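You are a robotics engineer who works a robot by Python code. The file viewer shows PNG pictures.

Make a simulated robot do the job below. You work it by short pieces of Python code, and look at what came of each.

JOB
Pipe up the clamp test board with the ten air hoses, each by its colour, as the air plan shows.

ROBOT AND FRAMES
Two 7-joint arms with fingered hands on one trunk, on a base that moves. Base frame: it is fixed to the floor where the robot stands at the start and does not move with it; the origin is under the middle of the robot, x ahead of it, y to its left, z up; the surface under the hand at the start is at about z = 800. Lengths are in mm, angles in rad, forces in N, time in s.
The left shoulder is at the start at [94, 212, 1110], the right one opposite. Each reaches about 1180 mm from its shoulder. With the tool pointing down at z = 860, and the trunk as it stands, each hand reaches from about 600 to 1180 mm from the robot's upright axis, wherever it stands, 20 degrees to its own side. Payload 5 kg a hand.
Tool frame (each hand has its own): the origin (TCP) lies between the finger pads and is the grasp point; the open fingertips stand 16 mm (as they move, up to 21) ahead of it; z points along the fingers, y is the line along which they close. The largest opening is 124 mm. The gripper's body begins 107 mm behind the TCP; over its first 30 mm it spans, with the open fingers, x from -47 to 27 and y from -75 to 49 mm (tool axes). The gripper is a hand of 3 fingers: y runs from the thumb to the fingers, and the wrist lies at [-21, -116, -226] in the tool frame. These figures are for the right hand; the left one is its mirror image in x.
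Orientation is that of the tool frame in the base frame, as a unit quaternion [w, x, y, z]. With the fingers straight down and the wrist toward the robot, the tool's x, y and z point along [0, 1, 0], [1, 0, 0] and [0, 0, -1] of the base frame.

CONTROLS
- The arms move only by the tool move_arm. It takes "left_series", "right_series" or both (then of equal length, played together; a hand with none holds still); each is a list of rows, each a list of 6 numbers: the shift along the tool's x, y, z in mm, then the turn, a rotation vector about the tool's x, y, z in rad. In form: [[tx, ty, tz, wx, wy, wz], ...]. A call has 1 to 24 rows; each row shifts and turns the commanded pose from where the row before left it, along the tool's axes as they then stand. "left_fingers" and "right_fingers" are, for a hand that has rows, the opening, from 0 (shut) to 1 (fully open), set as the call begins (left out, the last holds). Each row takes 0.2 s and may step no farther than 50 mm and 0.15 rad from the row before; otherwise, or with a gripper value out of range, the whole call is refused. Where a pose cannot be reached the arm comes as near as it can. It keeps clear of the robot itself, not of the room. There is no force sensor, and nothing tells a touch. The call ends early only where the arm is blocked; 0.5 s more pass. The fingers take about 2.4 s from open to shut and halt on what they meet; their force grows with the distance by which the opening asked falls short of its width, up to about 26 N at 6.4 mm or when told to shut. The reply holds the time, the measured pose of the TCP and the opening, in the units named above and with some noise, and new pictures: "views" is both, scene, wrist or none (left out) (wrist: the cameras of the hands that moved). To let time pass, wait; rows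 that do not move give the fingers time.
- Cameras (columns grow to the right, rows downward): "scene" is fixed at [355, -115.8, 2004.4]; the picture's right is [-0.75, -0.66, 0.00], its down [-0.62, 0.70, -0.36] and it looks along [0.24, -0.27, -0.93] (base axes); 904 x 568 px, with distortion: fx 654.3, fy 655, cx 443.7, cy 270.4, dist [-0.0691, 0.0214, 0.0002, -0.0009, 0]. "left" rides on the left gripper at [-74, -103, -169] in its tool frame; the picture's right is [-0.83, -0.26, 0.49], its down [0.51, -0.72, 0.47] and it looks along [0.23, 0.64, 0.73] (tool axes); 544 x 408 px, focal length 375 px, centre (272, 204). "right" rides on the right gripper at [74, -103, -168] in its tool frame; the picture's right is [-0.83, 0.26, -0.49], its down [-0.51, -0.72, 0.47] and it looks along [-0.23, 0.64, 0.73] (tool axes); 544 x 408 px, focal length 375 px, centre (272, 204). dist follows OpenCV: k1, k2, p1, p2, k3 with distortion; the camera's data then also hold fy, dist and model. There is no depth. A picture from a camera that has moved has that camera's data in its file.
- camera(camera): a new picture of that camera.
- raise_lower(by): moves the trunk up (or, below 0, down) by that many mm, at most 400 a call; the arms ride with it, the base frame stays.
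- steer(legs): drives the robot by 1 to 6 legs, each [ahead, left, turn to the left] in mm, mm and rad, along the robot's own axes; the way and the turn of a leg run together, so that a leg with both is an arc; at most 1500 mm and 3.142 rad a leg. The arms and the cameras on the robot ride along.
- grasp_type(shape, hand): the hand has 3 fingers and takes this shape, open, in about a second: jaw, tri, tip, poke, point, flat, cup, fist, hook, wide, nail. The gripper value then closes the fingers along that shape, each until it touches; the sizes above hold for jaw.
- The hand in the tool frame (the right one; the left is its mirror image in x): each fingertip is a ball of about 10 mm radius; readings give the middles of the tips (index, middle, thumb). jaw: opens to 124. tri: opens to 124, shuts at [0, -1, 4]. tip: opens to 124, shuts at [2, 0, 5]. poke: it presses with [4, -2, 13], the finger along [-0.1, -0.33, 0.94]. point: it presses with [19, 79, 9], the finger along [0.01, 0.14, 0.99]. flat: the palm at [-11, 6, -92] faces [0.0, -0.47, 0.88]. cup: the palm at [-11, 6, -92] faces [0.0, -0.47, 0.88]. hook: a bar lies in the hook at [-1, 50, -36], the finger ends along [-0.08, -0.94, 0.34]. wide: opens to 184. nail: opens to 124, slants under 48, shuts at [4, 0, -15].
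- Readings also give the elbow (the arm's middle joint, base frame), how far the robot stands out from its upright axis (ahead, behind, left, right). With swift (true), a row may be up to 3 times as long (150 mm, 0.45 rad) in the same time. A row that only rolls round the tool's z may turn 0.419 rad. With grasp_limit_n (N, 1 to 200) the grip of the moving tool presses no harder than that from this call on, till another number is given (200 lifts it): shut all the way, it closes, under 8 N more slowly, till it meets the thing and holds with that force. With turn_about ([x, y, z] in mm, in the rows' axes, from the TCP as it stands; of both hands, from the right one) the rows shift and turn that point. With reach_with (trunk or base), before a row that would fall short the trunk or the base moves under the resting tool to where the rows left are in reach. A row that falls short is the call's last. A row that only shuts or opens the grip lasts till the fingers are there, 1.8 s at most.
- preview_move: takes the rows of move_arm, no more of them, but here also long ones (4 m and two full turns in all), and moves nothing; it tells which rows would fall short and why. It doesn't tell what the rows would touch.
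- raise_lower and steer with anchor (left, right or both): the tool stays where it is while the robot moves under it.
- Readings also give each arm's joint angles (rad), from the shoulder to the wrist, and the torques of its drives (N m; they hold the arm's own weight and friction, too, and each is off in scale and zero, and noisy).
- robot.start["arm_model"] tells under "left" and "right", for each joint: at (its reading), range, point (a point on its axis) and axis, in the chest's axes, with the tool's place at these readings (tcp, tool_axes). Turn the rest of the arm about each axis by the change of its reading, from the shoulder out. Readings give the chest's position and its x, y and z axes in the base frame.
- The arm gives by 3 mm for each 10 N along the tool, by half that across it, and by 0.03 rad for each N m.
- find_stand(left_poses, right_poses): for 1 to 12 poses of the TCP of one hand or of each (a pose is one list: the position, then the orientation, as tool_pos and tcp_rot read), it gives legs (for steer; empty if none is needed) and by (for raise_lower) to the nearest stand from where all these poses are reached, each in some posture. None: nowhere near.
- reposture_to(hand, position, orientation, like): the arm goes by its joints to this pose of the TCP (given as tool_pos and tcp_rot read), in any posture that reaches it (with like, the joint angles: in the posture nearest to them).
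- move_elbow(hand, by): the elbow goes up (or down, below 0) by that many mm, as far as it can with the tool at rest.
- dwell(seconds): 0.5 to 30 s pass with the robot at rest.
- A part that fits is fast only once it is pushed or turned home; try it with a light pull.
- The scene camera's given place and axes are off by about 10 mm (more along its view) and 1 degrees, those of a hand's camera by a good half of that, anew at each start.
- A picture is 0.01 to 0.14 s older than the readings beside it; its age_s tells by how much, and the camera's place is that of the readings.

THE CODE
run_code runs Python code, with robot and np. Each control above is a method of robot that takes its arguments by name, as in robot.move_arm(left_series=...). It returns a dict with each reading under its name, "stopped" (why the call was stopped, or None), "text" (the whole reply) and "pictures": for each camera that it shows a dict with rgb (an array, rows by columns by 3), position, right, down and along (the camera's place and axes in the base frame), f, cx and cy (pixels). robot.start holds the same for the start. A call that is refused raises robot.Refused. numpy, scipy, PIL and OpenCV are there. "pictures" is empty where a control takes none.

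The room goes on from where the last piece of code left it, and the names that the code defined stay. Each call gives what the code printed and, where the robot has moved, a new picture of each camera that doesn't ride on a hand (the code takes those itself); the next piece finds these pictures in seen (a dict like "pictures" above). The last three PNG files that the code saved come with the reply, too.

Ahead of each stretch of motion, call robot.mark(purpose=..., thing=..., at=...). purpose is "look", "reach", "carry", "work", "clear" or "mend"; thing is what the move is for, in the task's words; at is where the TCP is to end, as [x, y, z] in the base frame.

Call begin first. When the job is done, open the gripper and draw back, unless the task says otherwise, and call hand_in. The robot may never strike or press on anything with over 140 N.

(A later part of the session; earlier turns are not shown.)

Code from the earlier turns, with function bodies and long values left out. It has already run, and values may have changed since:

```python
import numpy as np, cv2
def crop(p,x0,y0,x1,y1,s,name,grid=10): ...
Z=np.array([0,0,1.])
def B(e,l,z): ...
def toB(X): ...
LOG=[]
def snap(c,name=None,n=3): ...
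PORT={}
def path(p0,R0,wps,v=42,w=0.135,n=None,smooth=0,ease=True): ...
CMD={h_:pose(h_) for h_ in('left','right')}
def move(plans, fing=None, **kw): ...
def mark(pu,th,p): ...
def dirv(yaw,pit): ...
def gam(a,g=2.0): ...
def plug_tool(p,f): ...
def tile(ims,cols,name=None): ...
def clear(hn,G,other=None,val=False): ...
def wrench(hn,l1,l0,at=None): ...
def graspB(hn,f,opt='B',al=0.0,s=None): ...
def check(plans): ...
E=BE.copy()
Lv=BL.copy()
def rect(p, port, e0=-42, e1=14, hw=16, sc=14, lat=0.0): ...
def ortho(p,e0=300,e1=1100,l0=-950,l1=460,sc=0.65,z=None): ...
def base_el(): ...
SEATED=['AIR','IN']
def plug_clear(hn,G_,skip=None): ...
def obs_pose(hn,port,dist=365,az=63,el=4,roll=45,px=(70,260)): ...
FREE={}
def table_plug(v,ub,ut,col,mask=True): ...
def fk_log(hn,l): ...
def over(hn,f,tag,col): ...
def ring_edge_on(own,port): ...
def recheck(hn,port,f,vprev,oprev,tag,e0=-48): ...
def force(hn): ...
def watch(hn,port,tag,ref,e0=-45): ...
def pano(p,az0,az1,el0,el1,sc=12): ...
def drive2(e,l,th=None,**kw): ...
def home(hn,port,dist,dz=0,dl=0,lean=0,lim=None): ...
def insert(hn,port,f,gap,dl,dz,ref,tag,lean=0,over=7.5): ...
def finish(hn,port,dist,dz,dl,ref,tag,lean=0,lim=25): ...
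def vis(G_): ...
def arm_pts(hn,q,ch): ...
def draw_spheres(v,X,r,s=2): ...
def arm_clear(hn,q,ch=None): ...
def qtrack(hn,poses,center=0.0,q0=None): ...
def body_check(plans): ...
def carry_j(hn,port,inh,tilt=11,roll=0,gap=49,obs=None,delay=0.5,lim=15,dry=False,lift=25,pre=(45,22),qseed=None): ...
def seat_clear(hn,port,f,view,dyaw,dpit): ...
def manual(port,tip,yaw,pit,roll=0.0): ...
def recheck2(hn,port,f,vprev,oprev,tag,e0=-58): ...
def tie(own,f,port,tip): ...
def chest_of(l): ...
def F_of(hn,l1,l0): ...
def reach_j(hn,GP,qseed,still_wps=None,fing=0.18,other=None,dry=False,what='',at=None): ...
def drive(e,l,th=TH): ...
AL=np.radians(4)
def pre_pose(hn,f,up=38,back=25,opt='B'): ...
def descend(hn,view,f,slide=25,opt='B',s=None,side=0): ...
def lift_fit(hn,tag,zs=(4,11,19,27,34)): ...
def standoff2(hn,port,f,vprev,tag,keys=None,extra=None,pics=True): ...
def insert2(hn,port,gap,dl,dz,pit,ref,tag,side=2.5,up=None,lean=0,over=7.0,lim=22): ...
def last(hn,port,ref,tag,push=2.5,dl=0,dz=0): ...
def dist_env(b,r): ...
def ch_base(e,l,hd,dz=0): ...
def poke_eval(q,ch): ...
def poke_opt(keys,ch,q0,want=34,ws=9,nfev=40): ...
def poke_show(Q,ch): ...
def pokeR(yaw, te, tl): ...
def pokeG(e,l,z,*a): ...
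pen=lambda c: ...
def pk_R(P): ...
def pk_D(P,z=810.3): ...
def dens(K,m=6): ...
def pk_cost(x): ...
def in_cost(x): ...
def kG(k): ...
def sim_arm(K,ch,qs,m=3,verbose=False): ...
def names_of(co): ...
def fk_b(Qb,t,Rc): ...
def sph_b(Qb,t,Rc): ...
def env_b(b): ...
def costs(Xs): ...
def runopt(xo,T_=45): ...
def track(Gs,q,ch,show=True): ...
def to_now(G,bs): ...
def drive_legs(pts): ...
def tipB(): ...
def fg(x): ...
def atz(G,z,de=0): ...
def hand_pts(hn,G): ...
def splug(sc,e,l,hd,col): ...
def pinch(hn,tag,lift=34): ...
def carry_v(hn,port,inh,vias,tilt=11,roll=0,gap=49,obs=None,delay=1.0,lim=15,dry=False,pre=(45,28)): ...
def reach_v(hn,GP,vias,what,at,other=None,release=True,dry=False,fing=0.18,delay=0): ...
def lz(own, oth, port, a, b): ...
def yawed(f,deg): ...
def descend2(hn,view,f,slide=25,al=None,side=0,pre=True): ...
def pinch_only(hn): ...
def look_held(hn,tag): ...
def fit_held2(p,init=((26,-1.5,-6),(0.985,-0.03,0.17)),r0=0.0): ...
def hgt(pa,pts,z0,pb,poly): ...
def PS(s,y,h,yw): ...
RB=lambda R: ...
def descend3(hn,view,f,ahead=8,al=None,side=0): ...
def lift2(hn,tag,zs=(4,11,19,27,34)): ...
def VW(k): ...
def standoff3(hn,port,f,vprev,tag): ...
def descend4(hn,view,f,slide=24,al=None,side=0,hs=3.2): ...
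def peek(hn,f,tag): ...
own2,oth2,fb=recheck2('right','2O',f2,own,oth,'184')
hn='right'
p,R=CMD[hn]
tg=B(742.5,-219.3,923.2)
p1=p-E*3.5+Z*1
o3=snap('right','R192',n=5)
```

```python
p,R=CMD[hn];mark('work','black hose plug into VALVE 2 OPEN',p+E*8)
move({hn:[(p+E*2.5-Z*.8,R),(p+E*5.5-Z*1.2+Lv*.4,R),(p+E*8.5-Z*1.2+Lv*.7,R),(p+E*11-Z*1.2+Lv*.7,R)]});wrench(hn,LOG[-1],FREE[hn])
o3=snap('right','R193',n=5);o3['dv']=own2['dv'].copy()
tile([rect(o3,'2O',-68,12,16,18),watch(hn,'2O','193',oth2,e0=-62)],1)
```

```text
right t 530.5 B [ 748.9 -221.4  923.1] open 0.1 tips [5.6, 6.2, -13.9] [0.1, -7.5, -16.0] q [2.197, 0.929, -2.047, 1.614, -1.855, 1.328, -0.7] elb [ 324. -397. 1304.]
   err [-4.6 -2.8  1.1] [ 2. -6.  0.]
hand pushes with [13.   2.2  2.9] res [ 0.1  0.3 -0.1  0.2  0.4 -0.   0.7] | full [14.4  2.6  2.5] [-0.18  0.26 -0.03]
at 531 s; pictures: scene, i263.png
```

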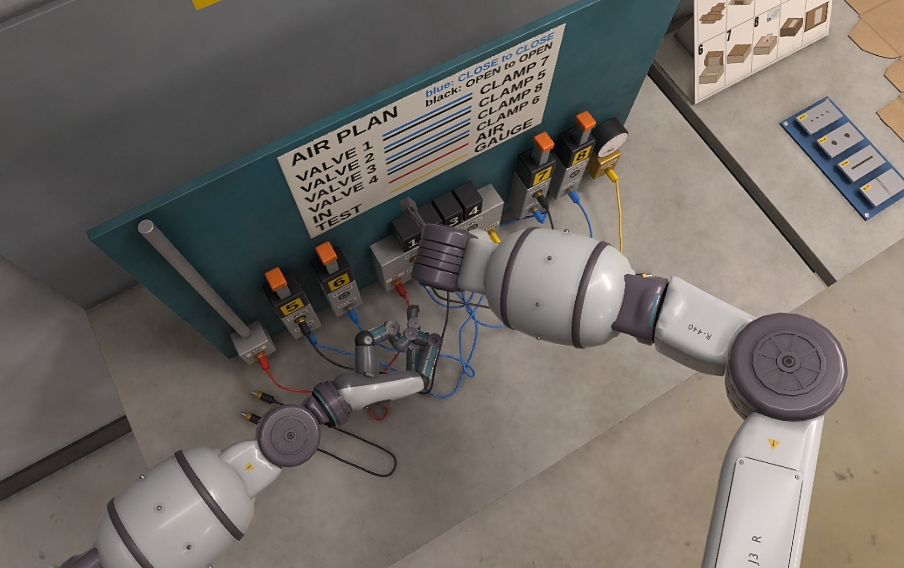

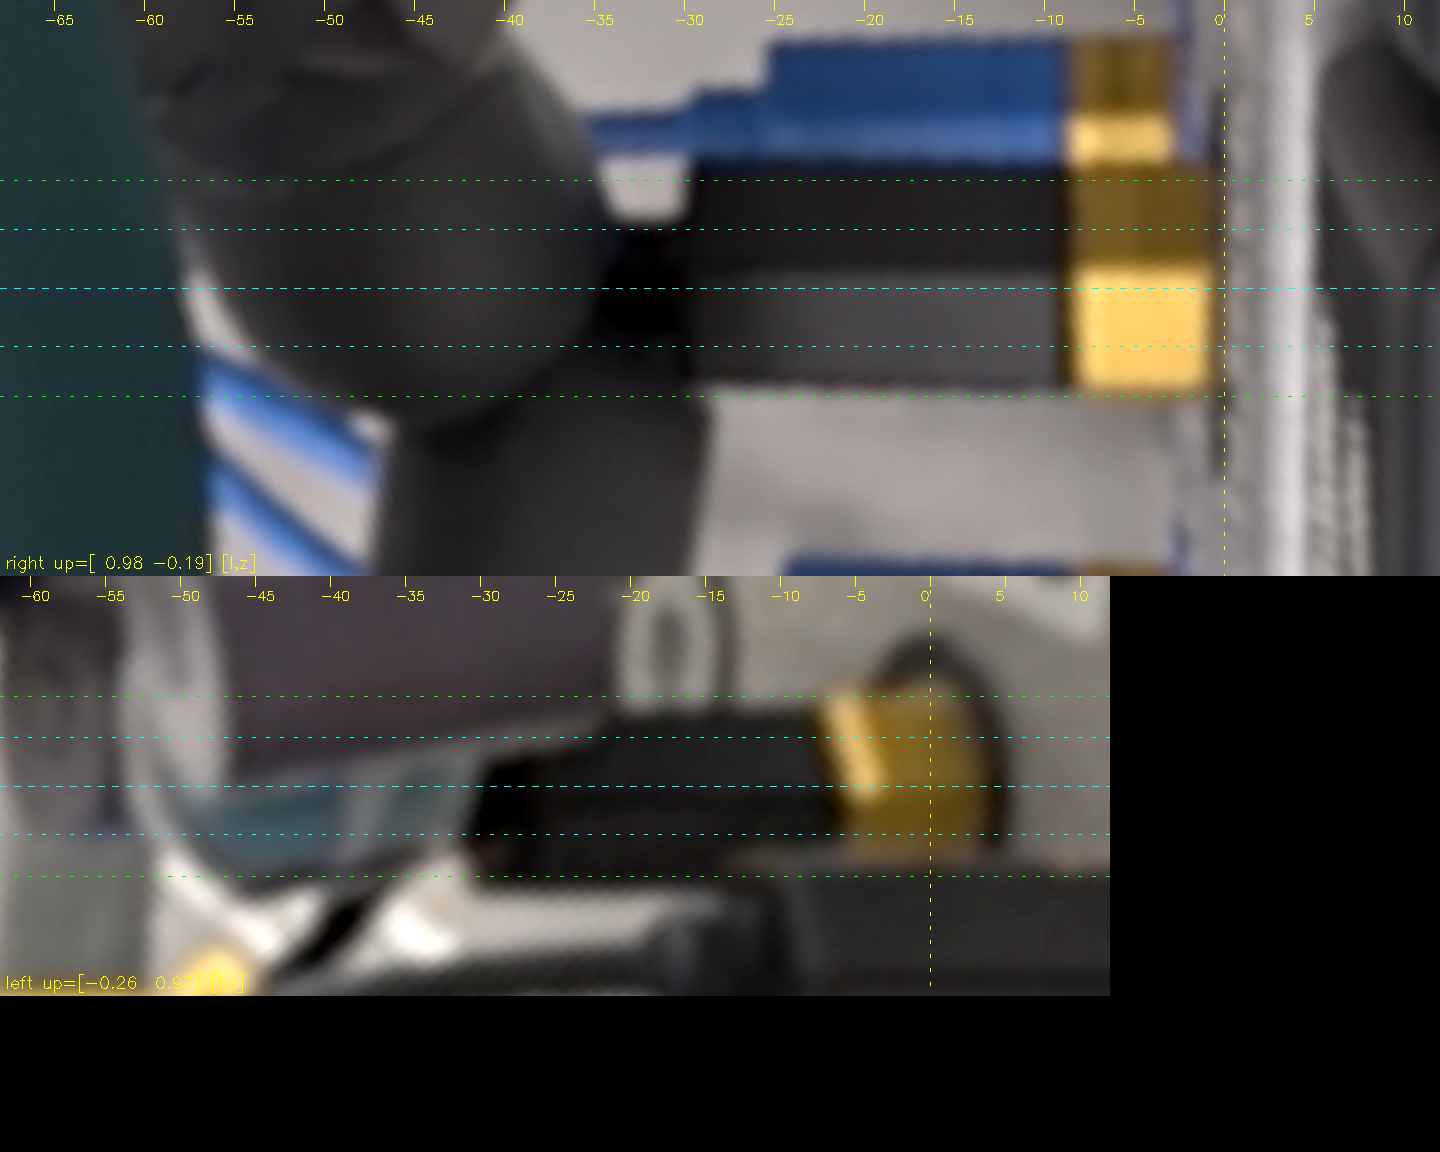

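```python
p,R=CMD[hn]
move({hn:[(p+E*1.5,R),(p+E*2.8,R)]});wrench(hn,LOG[-1],FREE[hn])
o3=snap('right','R194',n=5);o3['dv']=own2['dv'].copy()
sc=snap('scene','S194',n=5)
tile([rect(o3,'2O',-68,12,16,18),watch(hn,'2O','194',oth2,e0=-62)],1)
tile([gam(ortho(sc,440,860,-700,260,sc=1.9),1.3)],1)
```

```text
right t 531.0 B [ 749.4 -221.7  922.9] open 0.1 tips [5.6, 6.2, -13.9] [-1.3, -8.7, -15.9] q [2.196, 0.927, -2.047, 1.611, -1.855, 1.326, -0.702] elb [ 320. -398. 1303.]
   err [-6.9 -3.1  0.9] [ 2. -6.  0.]
hand pushes with [20.2  0.7  0.2] res [-0.4  0.1  0.3  0.7  0.   0.1  0.8] | full [22.4  0.2  0. ] [ 0.12  0.52 -0.01]
at 531 s; pictures: scene, i264.png, i265.png
```

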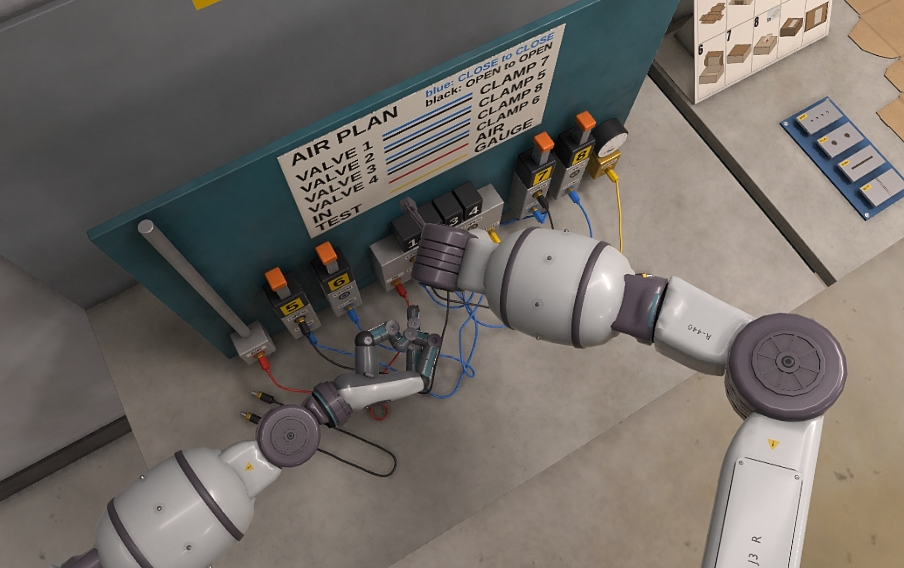

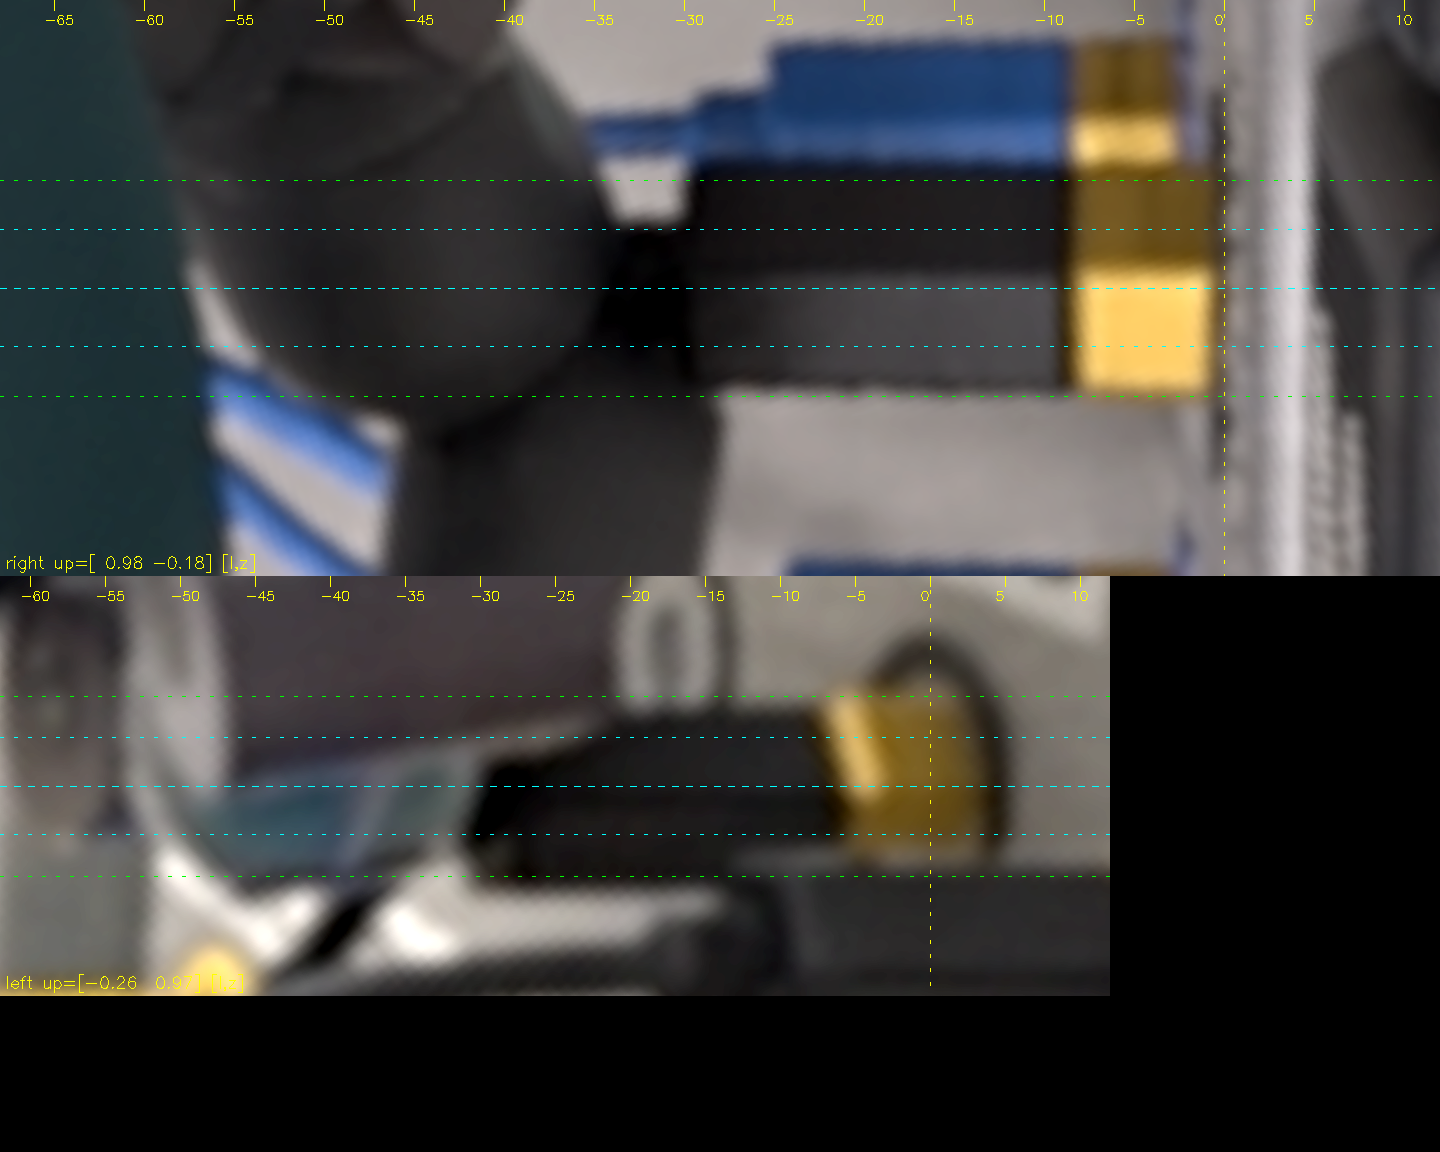

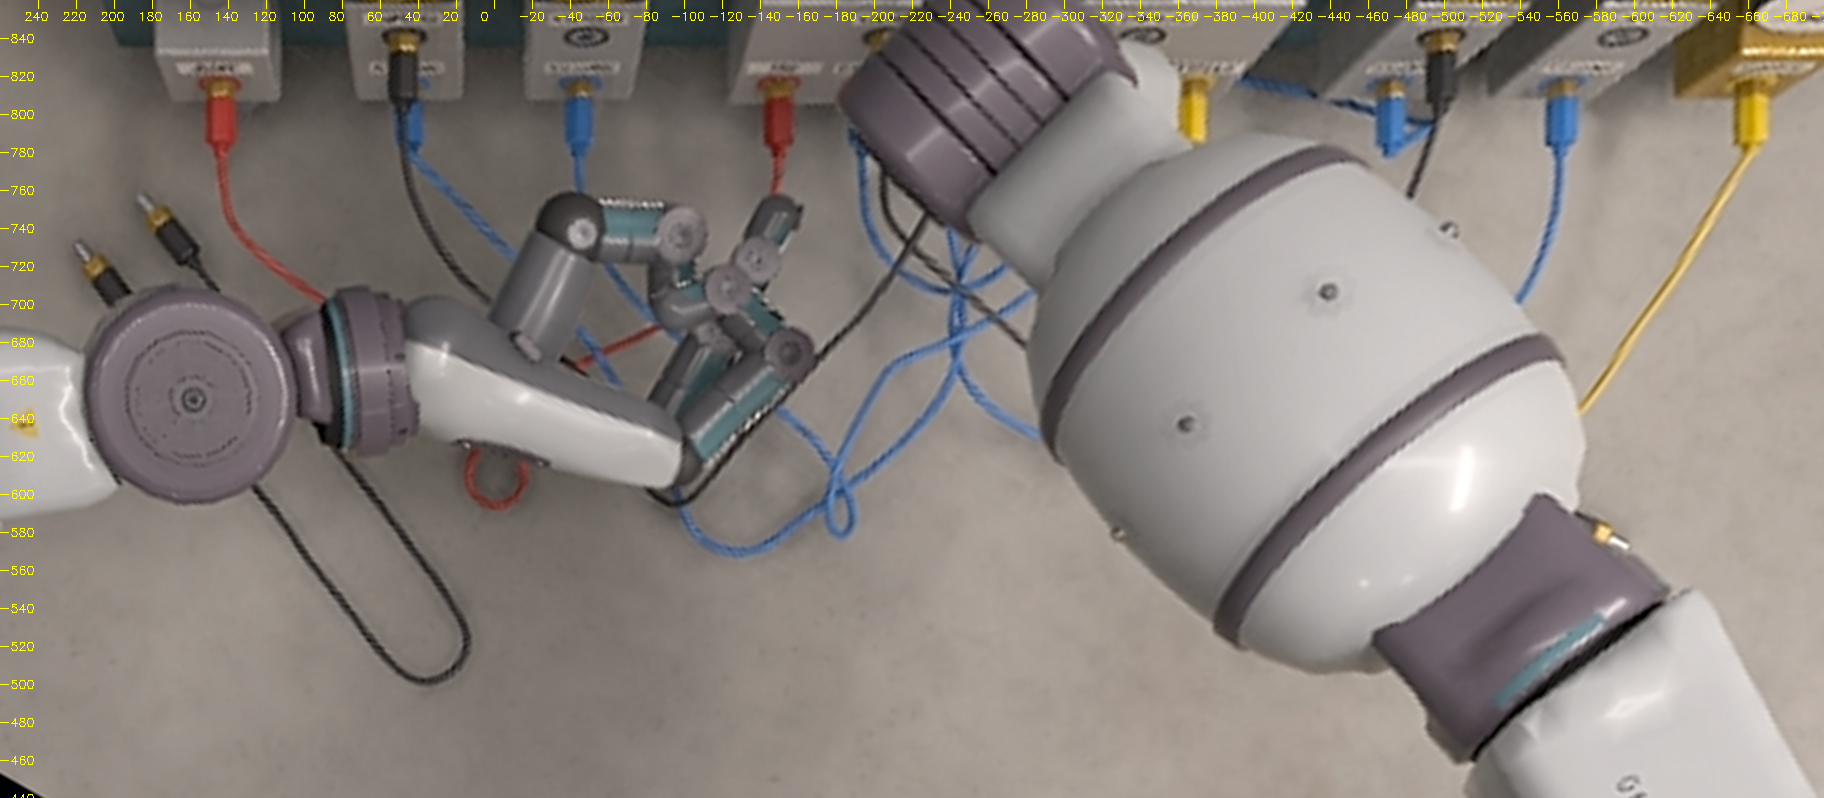

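```python
SEATED.append('2O')
tile([gam(ortho(VW('S180'),500,800,-660,-260,sc=2.3),1.3),gam(crop(VW('L183'),310,20,470,200,5,None,10),1.4)],2)
r183=VW('R183');fP3=table_plug(r183,(460,88),(476,77),'black');fP4=table_plug(r183,(440,72),(453,59),'black')
```

```text
fit c [ 543.8 -572.5  806.4] yaw/pitch/roll [-118.     0.1   -0.1]  sd [0.3 0.3 0.1 0.6 0.3 2.1] rms 0.73
fit c [ 575.7 -582.8  806.4] yaw/pitch/roll [-112.5    0.1   -0.6]  sd [0.2 0.3 0.1 0.6 0.3 2. ] rms 1.12
at 531 s; pictures: i266.png
```

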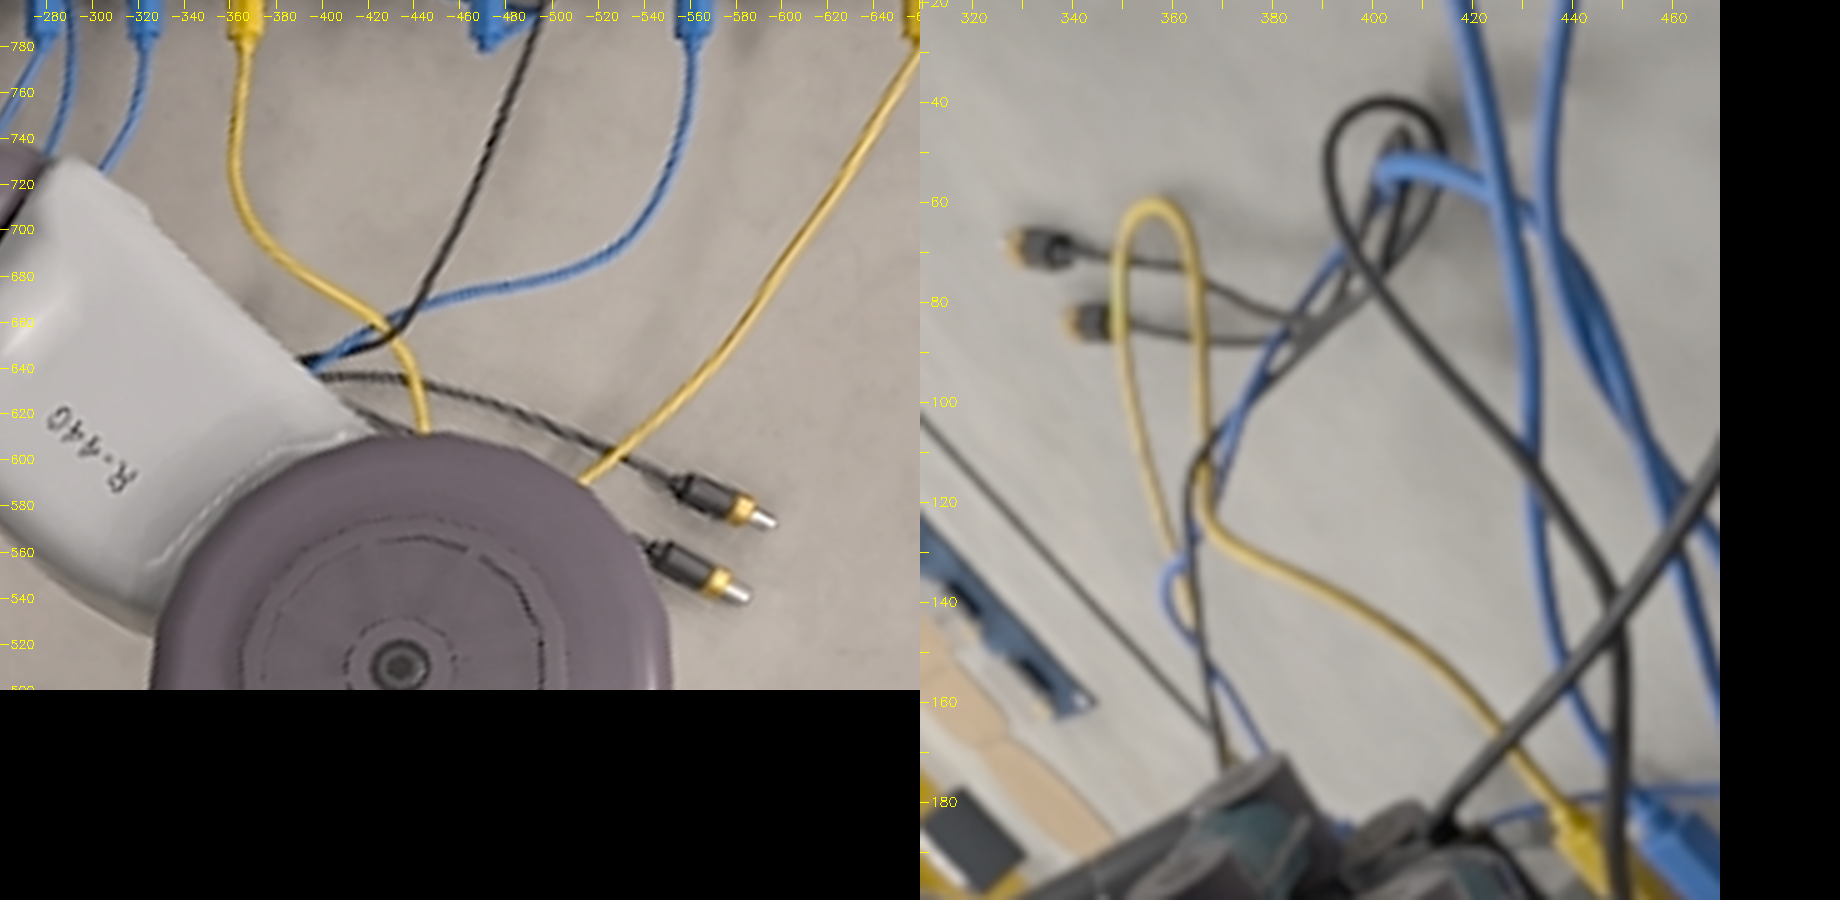

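```python
BL2=-215;shift=BL2-base_el()[1]
GP=pre_pose('right',fP3,up=48,back=20);Gg=graspB('right',fP3,'B',al=AL)
GPw=(GP[0]-Lv*shift+Z*140,GP[1]);GO=obs_pose('left','3O',el=13);GWw=(GO[0]+Lv*(100-shift)-E*30,GO[1])
p,R=CMD['right'];zt=R[:,2]
lv=([(p-E*4,R),(p-E*9,R)],[(p-E*16-zt*12,R),(p-zt*30-E*50+Z*10,R)])
oth_pl={'left':path(*CMD['left'],[GWw],v=42,w=0.13,smooth=1)}
pl=reach_j('right',GPw,[2.1,0.85,-2.1,1.8,-1.0,1.3,1.2],lv,other=oth_pl,dry=True,what='black hose plug',at=Gg[0])
print([toB(g_[0]).round().tolist() for g_ in pl['right'][::3]])
```

```text
q1 [ 2.12  0.94 -1.85  1.62 -0.95  1.71  1.16] 0.0 0.3 [ 321. -399. 1287.]
right: n 21 board 25@0 table 122@0 | left: n 12 board 114@0 table 200@0 | hands 72@0 | every row is in reach
right arm: board 84@0 table 301 | left arm: board 162@0 table 245 | arms apart 64@0
   0 [ 2.19  0.92 -2.05  1.6  -1.85  1.33 -0.71] err 0.0 mg 0.52 elb [ 326. -393. 1304.] wr [ 684. -174. 1163.]
   20 [ 2.21  0.92 -1.98  1.62 -0.9   1.66  1.13] err 0.0 mg 0.35 elb [ 324. -394. 1311.] wr [ 684. -159. 1204.]
[[752.0, -219.0, 922.0], [738.0, -222.0, 933.0], [690.0, -219.0, 961.0], [668.0, -201.0, 963.0], [641.0, -184.0, 965.0], [610.0, -167.0, 969.0], [579.0, -147.0, 976.0]]
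at 531 s; pictures: scene
```

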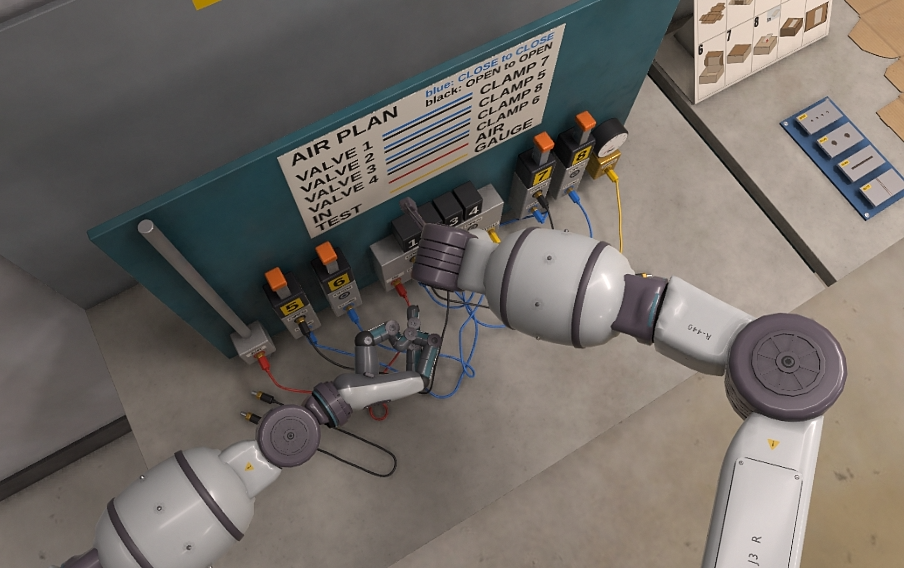

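```python
pl=reach_j('right',GPw,[2.1,0.85,-2.1,1.8,-1.0,1.3,1.2],lv,other=oth_pl,what='black hose plug',at=Gg[0])
drive_legs([(-51,BL2,0)])
pl=path(*CMD['right'],[GP],v=36)
if check({'right':pl}):
    body_check({'right':pl});move({'right':pl});v,fa=over('right',fP3,'195','black')
    sc=snap('scene','S195',n=5);tile([gam(ortho(sc,460,860,-700,-100,sc=2.4),1.3)],1)
```

```text
q1 [ 2.12  0.94 -1.85  1.62 -0.95  1.71  1.16] 0.0 0.3 [ 321. -399. 1287.]
right: n 21 board 25@0 table 122@0 | left: n 12 board 114@0 table 200@0 | hands 72@0 | every row is in reach
right arm: board 84@0 table 301 | left arm: board 162@0 table 245 | arms apart 64@0
   0 [ 2.19  0.92 -2.05  1.6  -1.85  1.33 -0.71] err 0.0 mg 0.52 elb [ 326. -393. 1304.] wr [ 684. -174. 1163.]
   20 [ 2.21  0.92 -1.98  1.62 -0.9   1.66  1.13] err 0.0 mg 0.35 elb [ 324. -394. 1311.] wr [ 684. -159. 1204.]
right t 535.6 B [ 565.1 -139.4  981.7] open 22.4 tips [5.3, 20.9, -15.3] [3.0, -22.9, -17.1] q [2.204, 0.927, -1.97, 1.63, -0.909, 1.658, 1.134] elb [ 324. -397. 1313.]
   err [ 0.4 -2.1  0.7] [-1. -2. -5.]
left t 535.6 B [ 633.9  345.  1062.6] open 0.0 tips [-5.1, 0.7, 4.0] [-8.2, -3.9, -49.7] q [1.534, 1.232, -1.325, 1.918, -0.304, 0.73, -0.255] elb [ 192.  828. 1184.]
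   err [-1.4 -0.   2.1] [-4.  6. -1.]
[[0.033, -394.775, 0.005]]
left t 539.8 B [ 633.8  -42.9 1062.1] open 0.0 tips [-5.1, 0.7, 4.0] [-8.2, -3.9, -49.7] q [1.532, 1.232, -1.325, 1.918, -0.304, 0.73, -0.255] elb [ 188.  434. 1184.]
right t 539.8 B [ 567.1 -529.   981.8] open 22.4 tips [5.3, 20.9, -15.3] [3.0, -22.9, -17.1] q [2.204, 0.929, -1.97, 1.63, -0.908, 1.658, 1.131] elb [ 324. -787. 1312.]
base [ -49.2 -214.4] 0.03 None
right: n 5 board 49@3 table 46@4 | hands 415@0 | every row is in reach
right arm: board 51@2 table 201 | arms apart 415@0
right t 541.3 B [ 564.6 -530.9  841.3] open 22.4 tips [5.3, 20.9, -15.3] [3.0, -22.9, -17.1] q [2.025, 0.88, -2.014, 1.552, -0.997, 1.499, 1.033] elb [ 348. -773. 1251.]
   err [-0.   1.3  0.3] [-1. -2.  3.]
fit c [ 546.5 -570.7  806.4] yaw/pitch/roll [-116.4   -0.2    0.7]  sd [0.1 0.1 0.2 0.3 0.5 0.8] rms 0.75
at 541 s; pictures: scene, i267.png, i268.png
```

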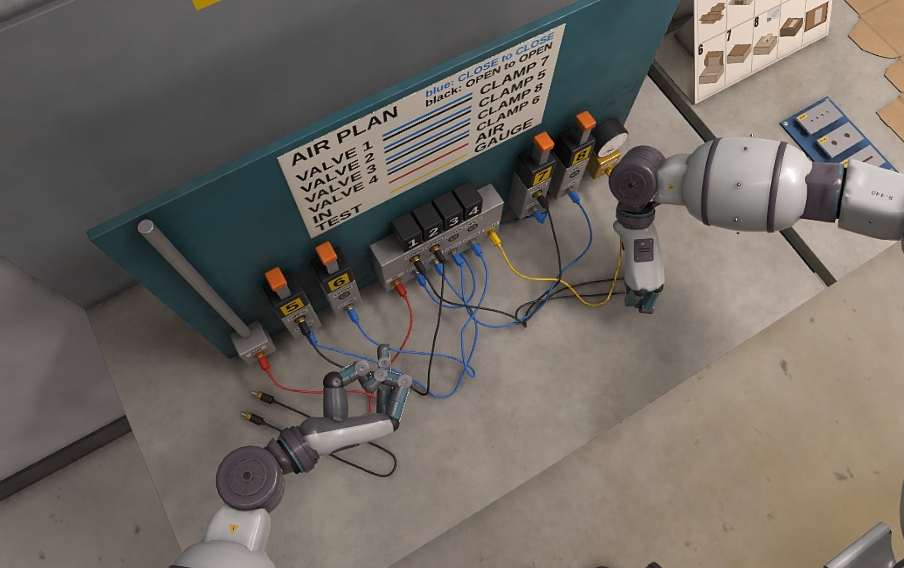

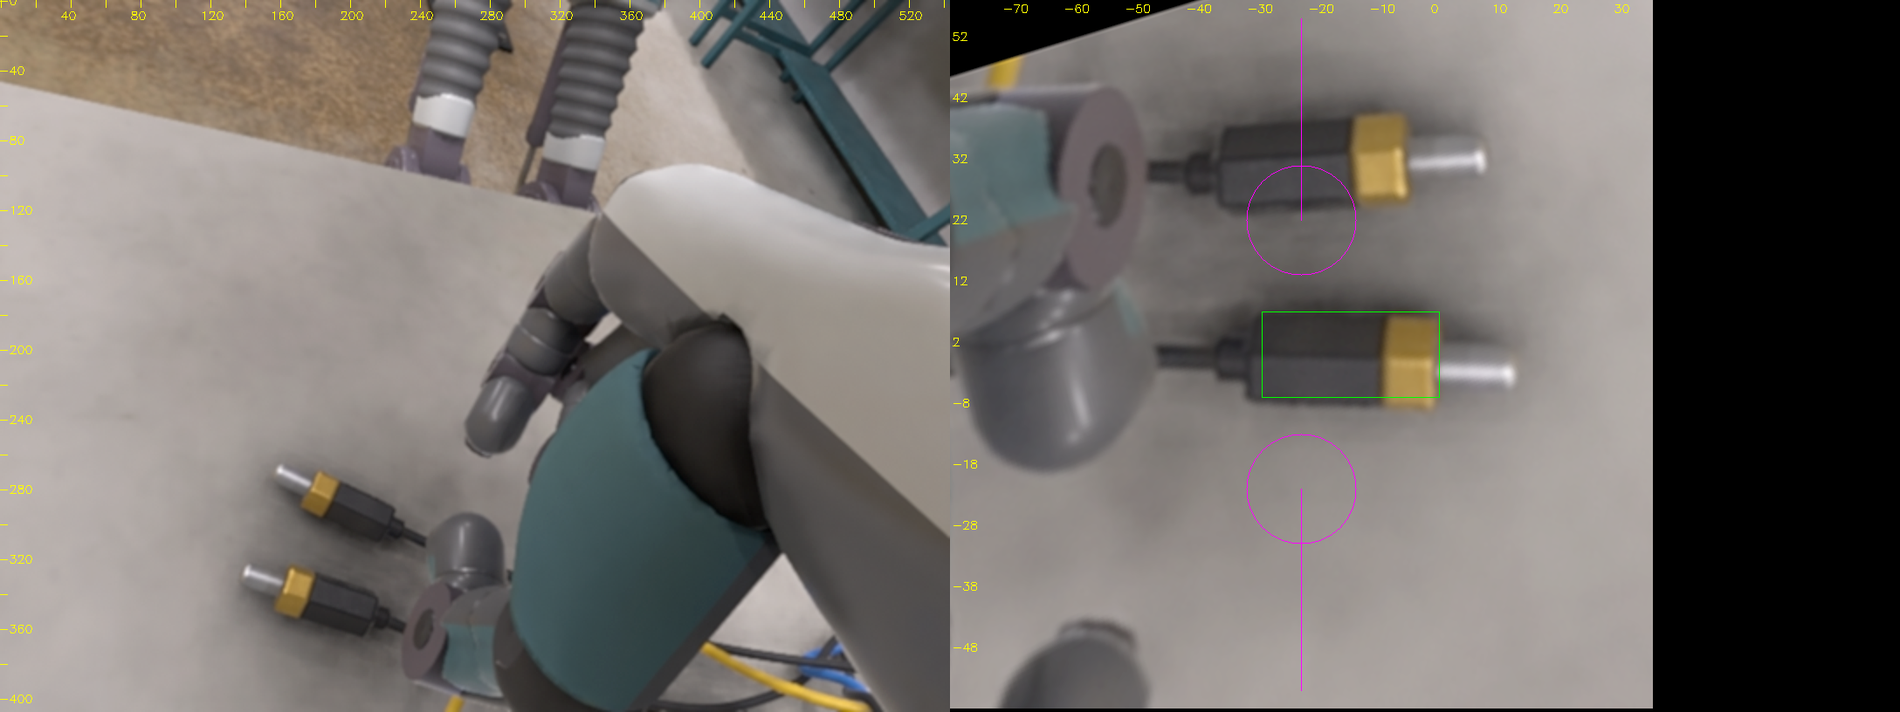

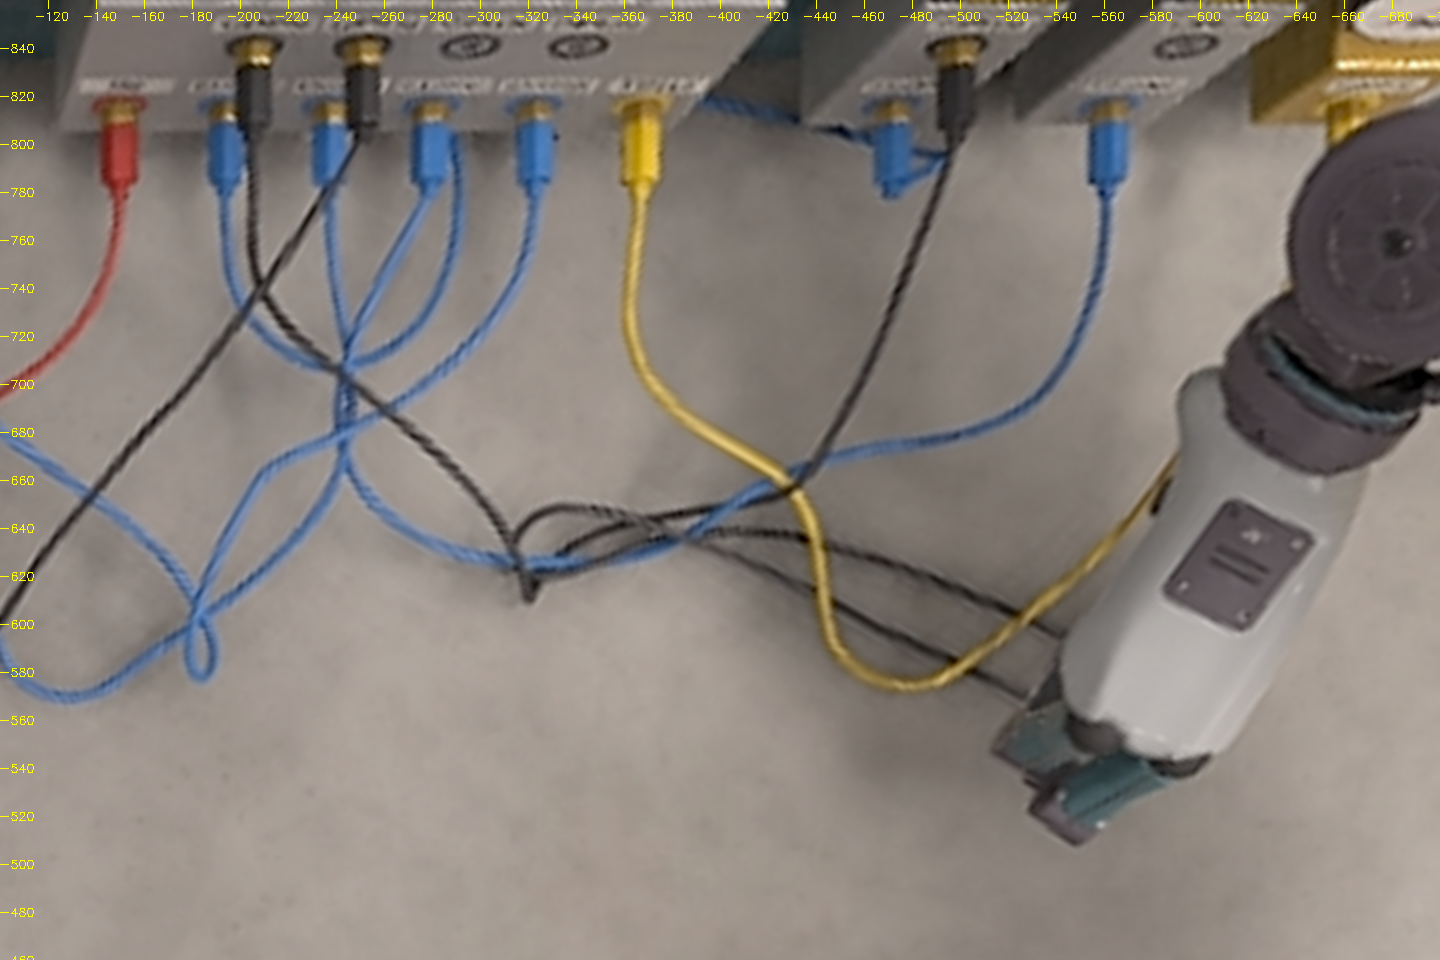

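```python
okd=descend4('right',v,fa,slide=29,side=-2.0,hs=3.0)
v,fb3=peek('right',fa,'196')
```

```text
right t 543.0 B [ 554.1 -548.3  794. ] open 23.4 tips [5.3, 20.9, -15.3] [2.0, -23.0, -16.5] q [1.965, 0.878, -2.037, 1.518, -1.026, 1.464, 0.963] elb [ 347. -774. 1229.]
   err [-0.8  0.5  0.8] [ 2. -1.  1.]
  down z 794.2 dz -0.24
fit c [ 544.1 -572.8  806.5] yaw/pitch/roll [-114.2    3.9    4.6]  sd [0.1 0.1 0.2 0.3 0.4 1.4] rms 1.45
[[28.21 -1.96 -9.67]
 [ 1.   -0.04 -0.  ]]
at 543 s; pictures: scene, i269.png
```

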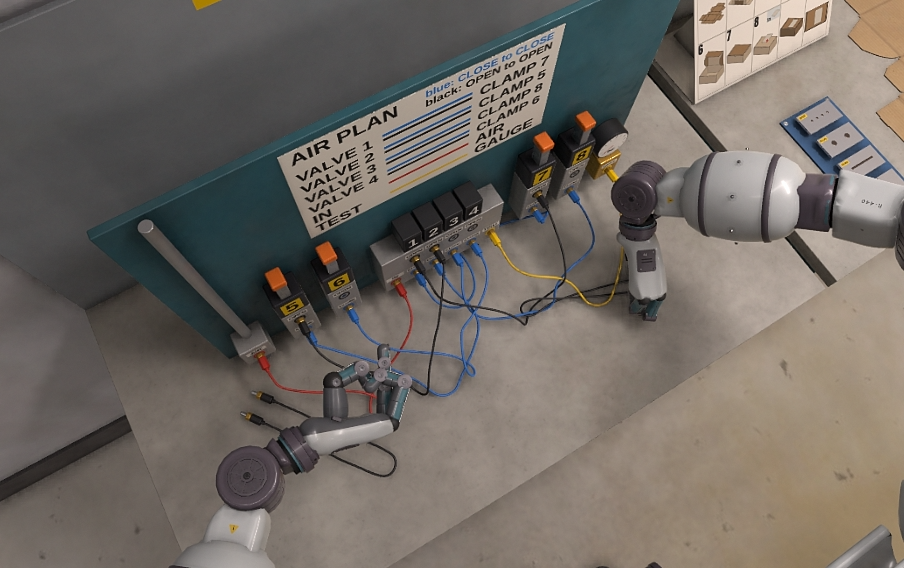

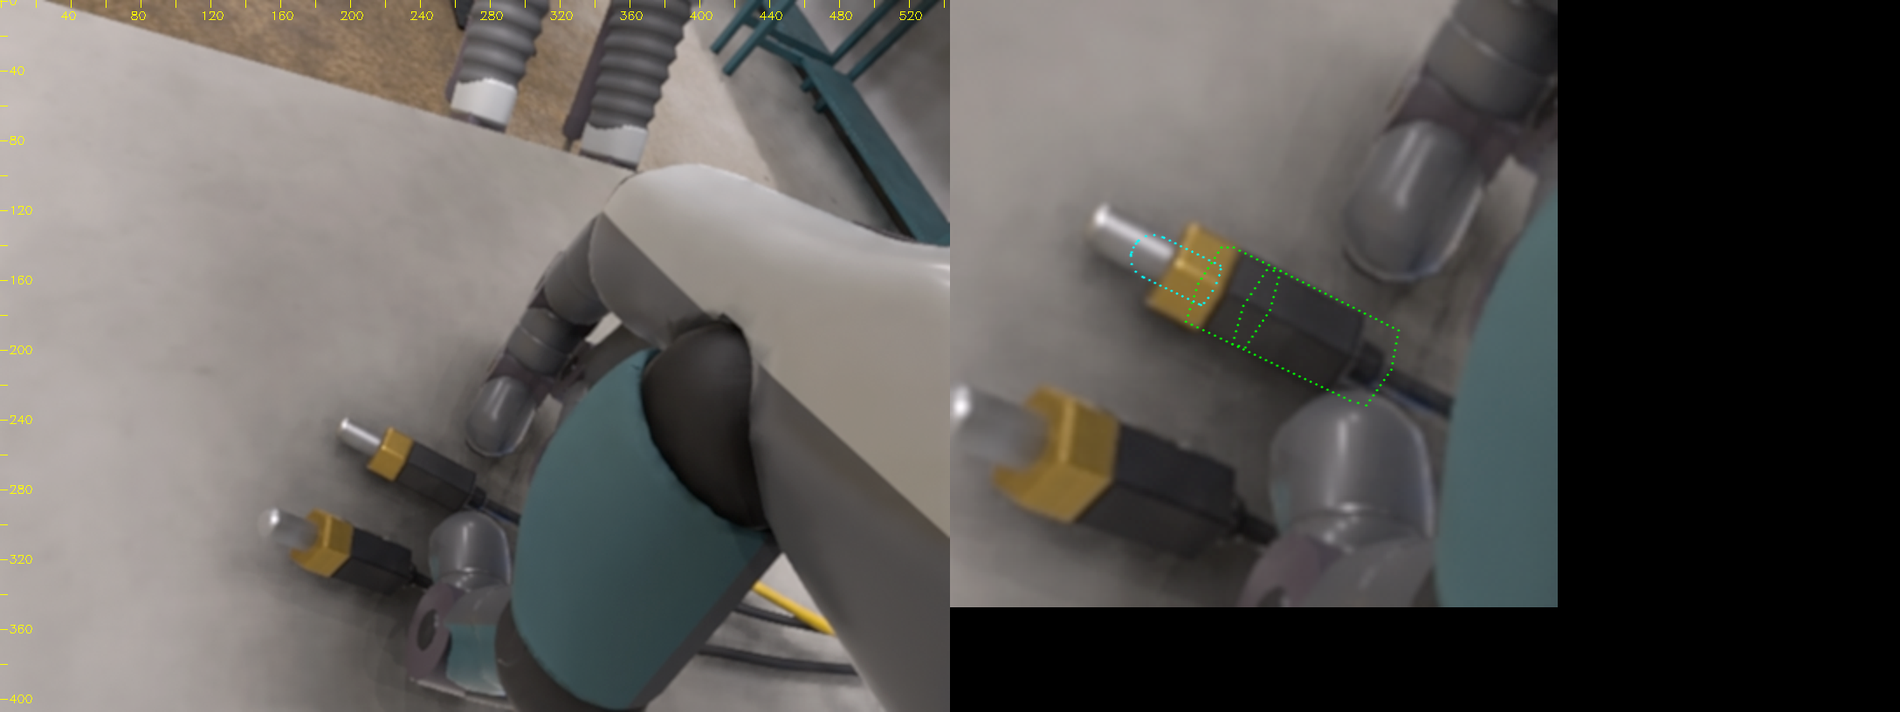

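```python
fb3=table_plug(v,(250,477-205),(197,244),'black');ct,dt=plug_tool(v,fb3);print(ct.round(1),dt.round(2))
p,R=CMD['right'];dh=dirv(np.arctan2(fb3[1][1],fb3[1][0]),0);dd=(ct[0]-27)*1.25;print(dd)
if 3<dd<18:
    move({'right':[(p+Z*2+dh*dd*.25,R),(p+Z*2+dh*dd*.75,R),(p+dh*dd,R)]})
    v,fb3=peek('right',fb3,'197')
```

```text
fit c [ 541.4 -579.5  806.4] yaw/pitch/roll [-115.6    0.1    7.6]  sd [0.1 0.1 0.1 0.3 0.3 1.3] rms 0.82
[35.4 -2.5 -9.1] [ 1.   -0.01  0.07]
10.499653977581689
right t 544.1 B [ 548.9 -557.6  794.5] open 23.3 tips [5.3, 20.9, -15.3] [3.3, -22.8, -16.6] q [1.967, 0.897, -2.039, 1.527, -1.035, 1.47, 0.956] elb [ 340. -779. 1229.]
   err [-1.5  0.7  1.3] [1. 0. 1.]
fit c [ 540.4 -584.5  806.4] yaw/pitch/roll [-114.7   -0.6   -4.7]  sd [0.1 0.1 0.2 0.4 0.5 1. ] rms 0.89
[[29.28 -4.02 -9.74]
 [ 1.   -0.03  0.08]]
at 544 s; pictures: scene, i270.png
```

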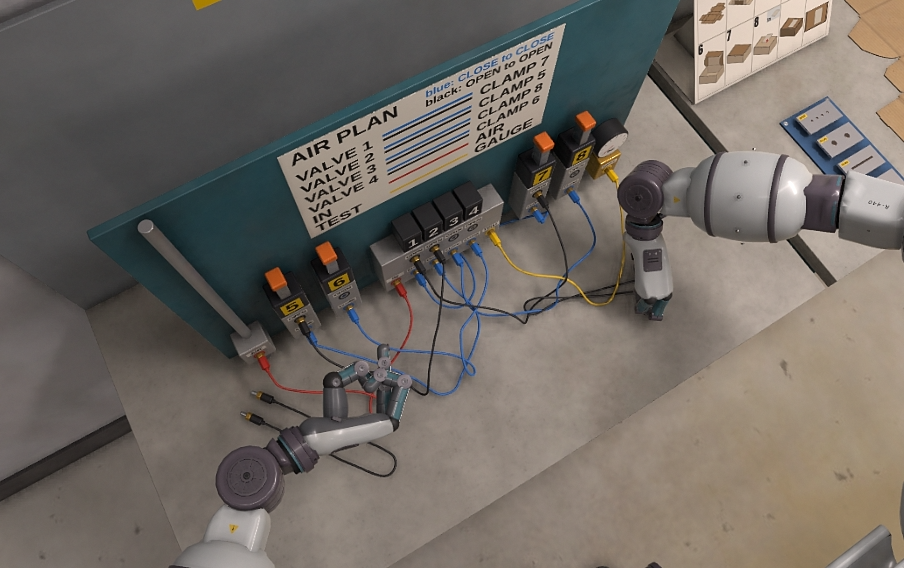

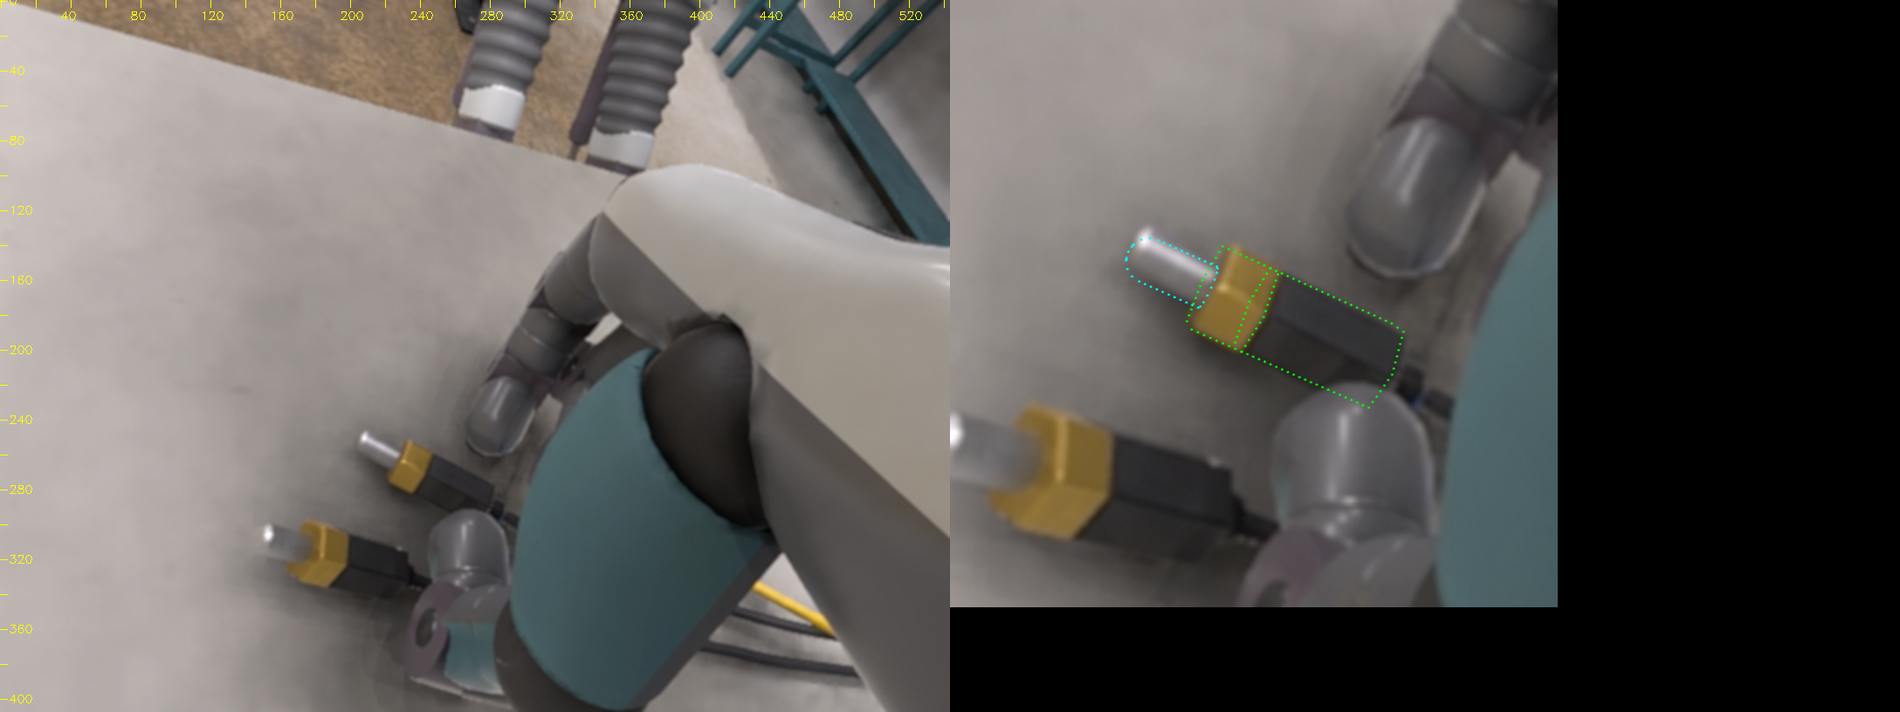

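```python
if pinch_only('right'):
    mark('carry','black hose plug to VALVE 3 OPEN',PORT['3O']-E*20);v,fh=lift2('right','198',zs=(4,10,17,23,28));inh=plug_tool(v,fh)
    GO=obs_pose('left','3O',el=13)
    vias=[(485,-500,845,0.12),(465,-390,865,0.4),(500,-290,935,0.72),(590,-262,1000,0.96)]
    r=carry_v('right','3O',inh,vias,tilt=12,roll=-18,obs=GO,delay=14,dry=True)
else: v,fh=look_held('right','198')
```

```text
right t 545.8 B [ 548.8 -558.1  794.3] open 9.7 tips [6.2, 12.9, -15.2] [2.7, -16.5, -16.5] q [1.967, 0.899, -2.039, 1.527, -1.033, 1.47, 0.956] elb [ 340. -779. 1229.]
   err [-1.6  0.2  1.1] [ 3.  1. -1.]
  tips apart 29.4
right t 547.3 B [ 549.1 -558.   820.6] open 5.1 tips [5.9, 10.3, -13.9] [3.2, -16.2, -17.2] q [2.009, 0.915, -2.044, 1.555, -1.018, 1.494, 0.974] elb [ 333. -786. 1245.]
   err [-1.4  0.4 -0.6] [3. 1. 1.]
fit c [ 539.2 -585.1  829.7] yaw/pitch/roll [-115.4   -2.5   -5.5]  sd [0.2 0.4 0.6 0.5 0.8 1.1] rms 0.91
  tool: c [29.8 -3.  -6.5] d [ 0.99 -0.02  0.11] | index [-12.8   4.7 -24.8] thumb [ 13.7   7.6 -27.3]
plug pitch 5.6 | seated board 14.4(#2,box1) table 123(#0) (np.float64(7.6), '2O', 11) cam e 794.8
right: n 19 board 63@18 table 34@0 | left: n 19 board 112@18 table 200@18 | hands 47@18 | every row is in reach
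right arm: board 81@0 table 191 | left arm: board 158@18 table 248 | arms apart 43@18
[217.8, 202.2, 184.3, 158.1, 125.2, 91.1, 62.5, 40.8]
   0 [ 2.03  0.92 -2.05  1.65 -1.05  1.48  1.  ] err 0.0 mg 0.52 elb [ 331. -788. 1252.] wr [ 649. -551. 1053.]
   18 [ 2.17  0.42 -1.99  1.67 -1.74  1.47 -0.21] err 0.0 mg 0.54 elb [ 462. -592. 1318.] wr [ 644. -219. 1163.]
at 547 s; pictures: scene, i271.png
```

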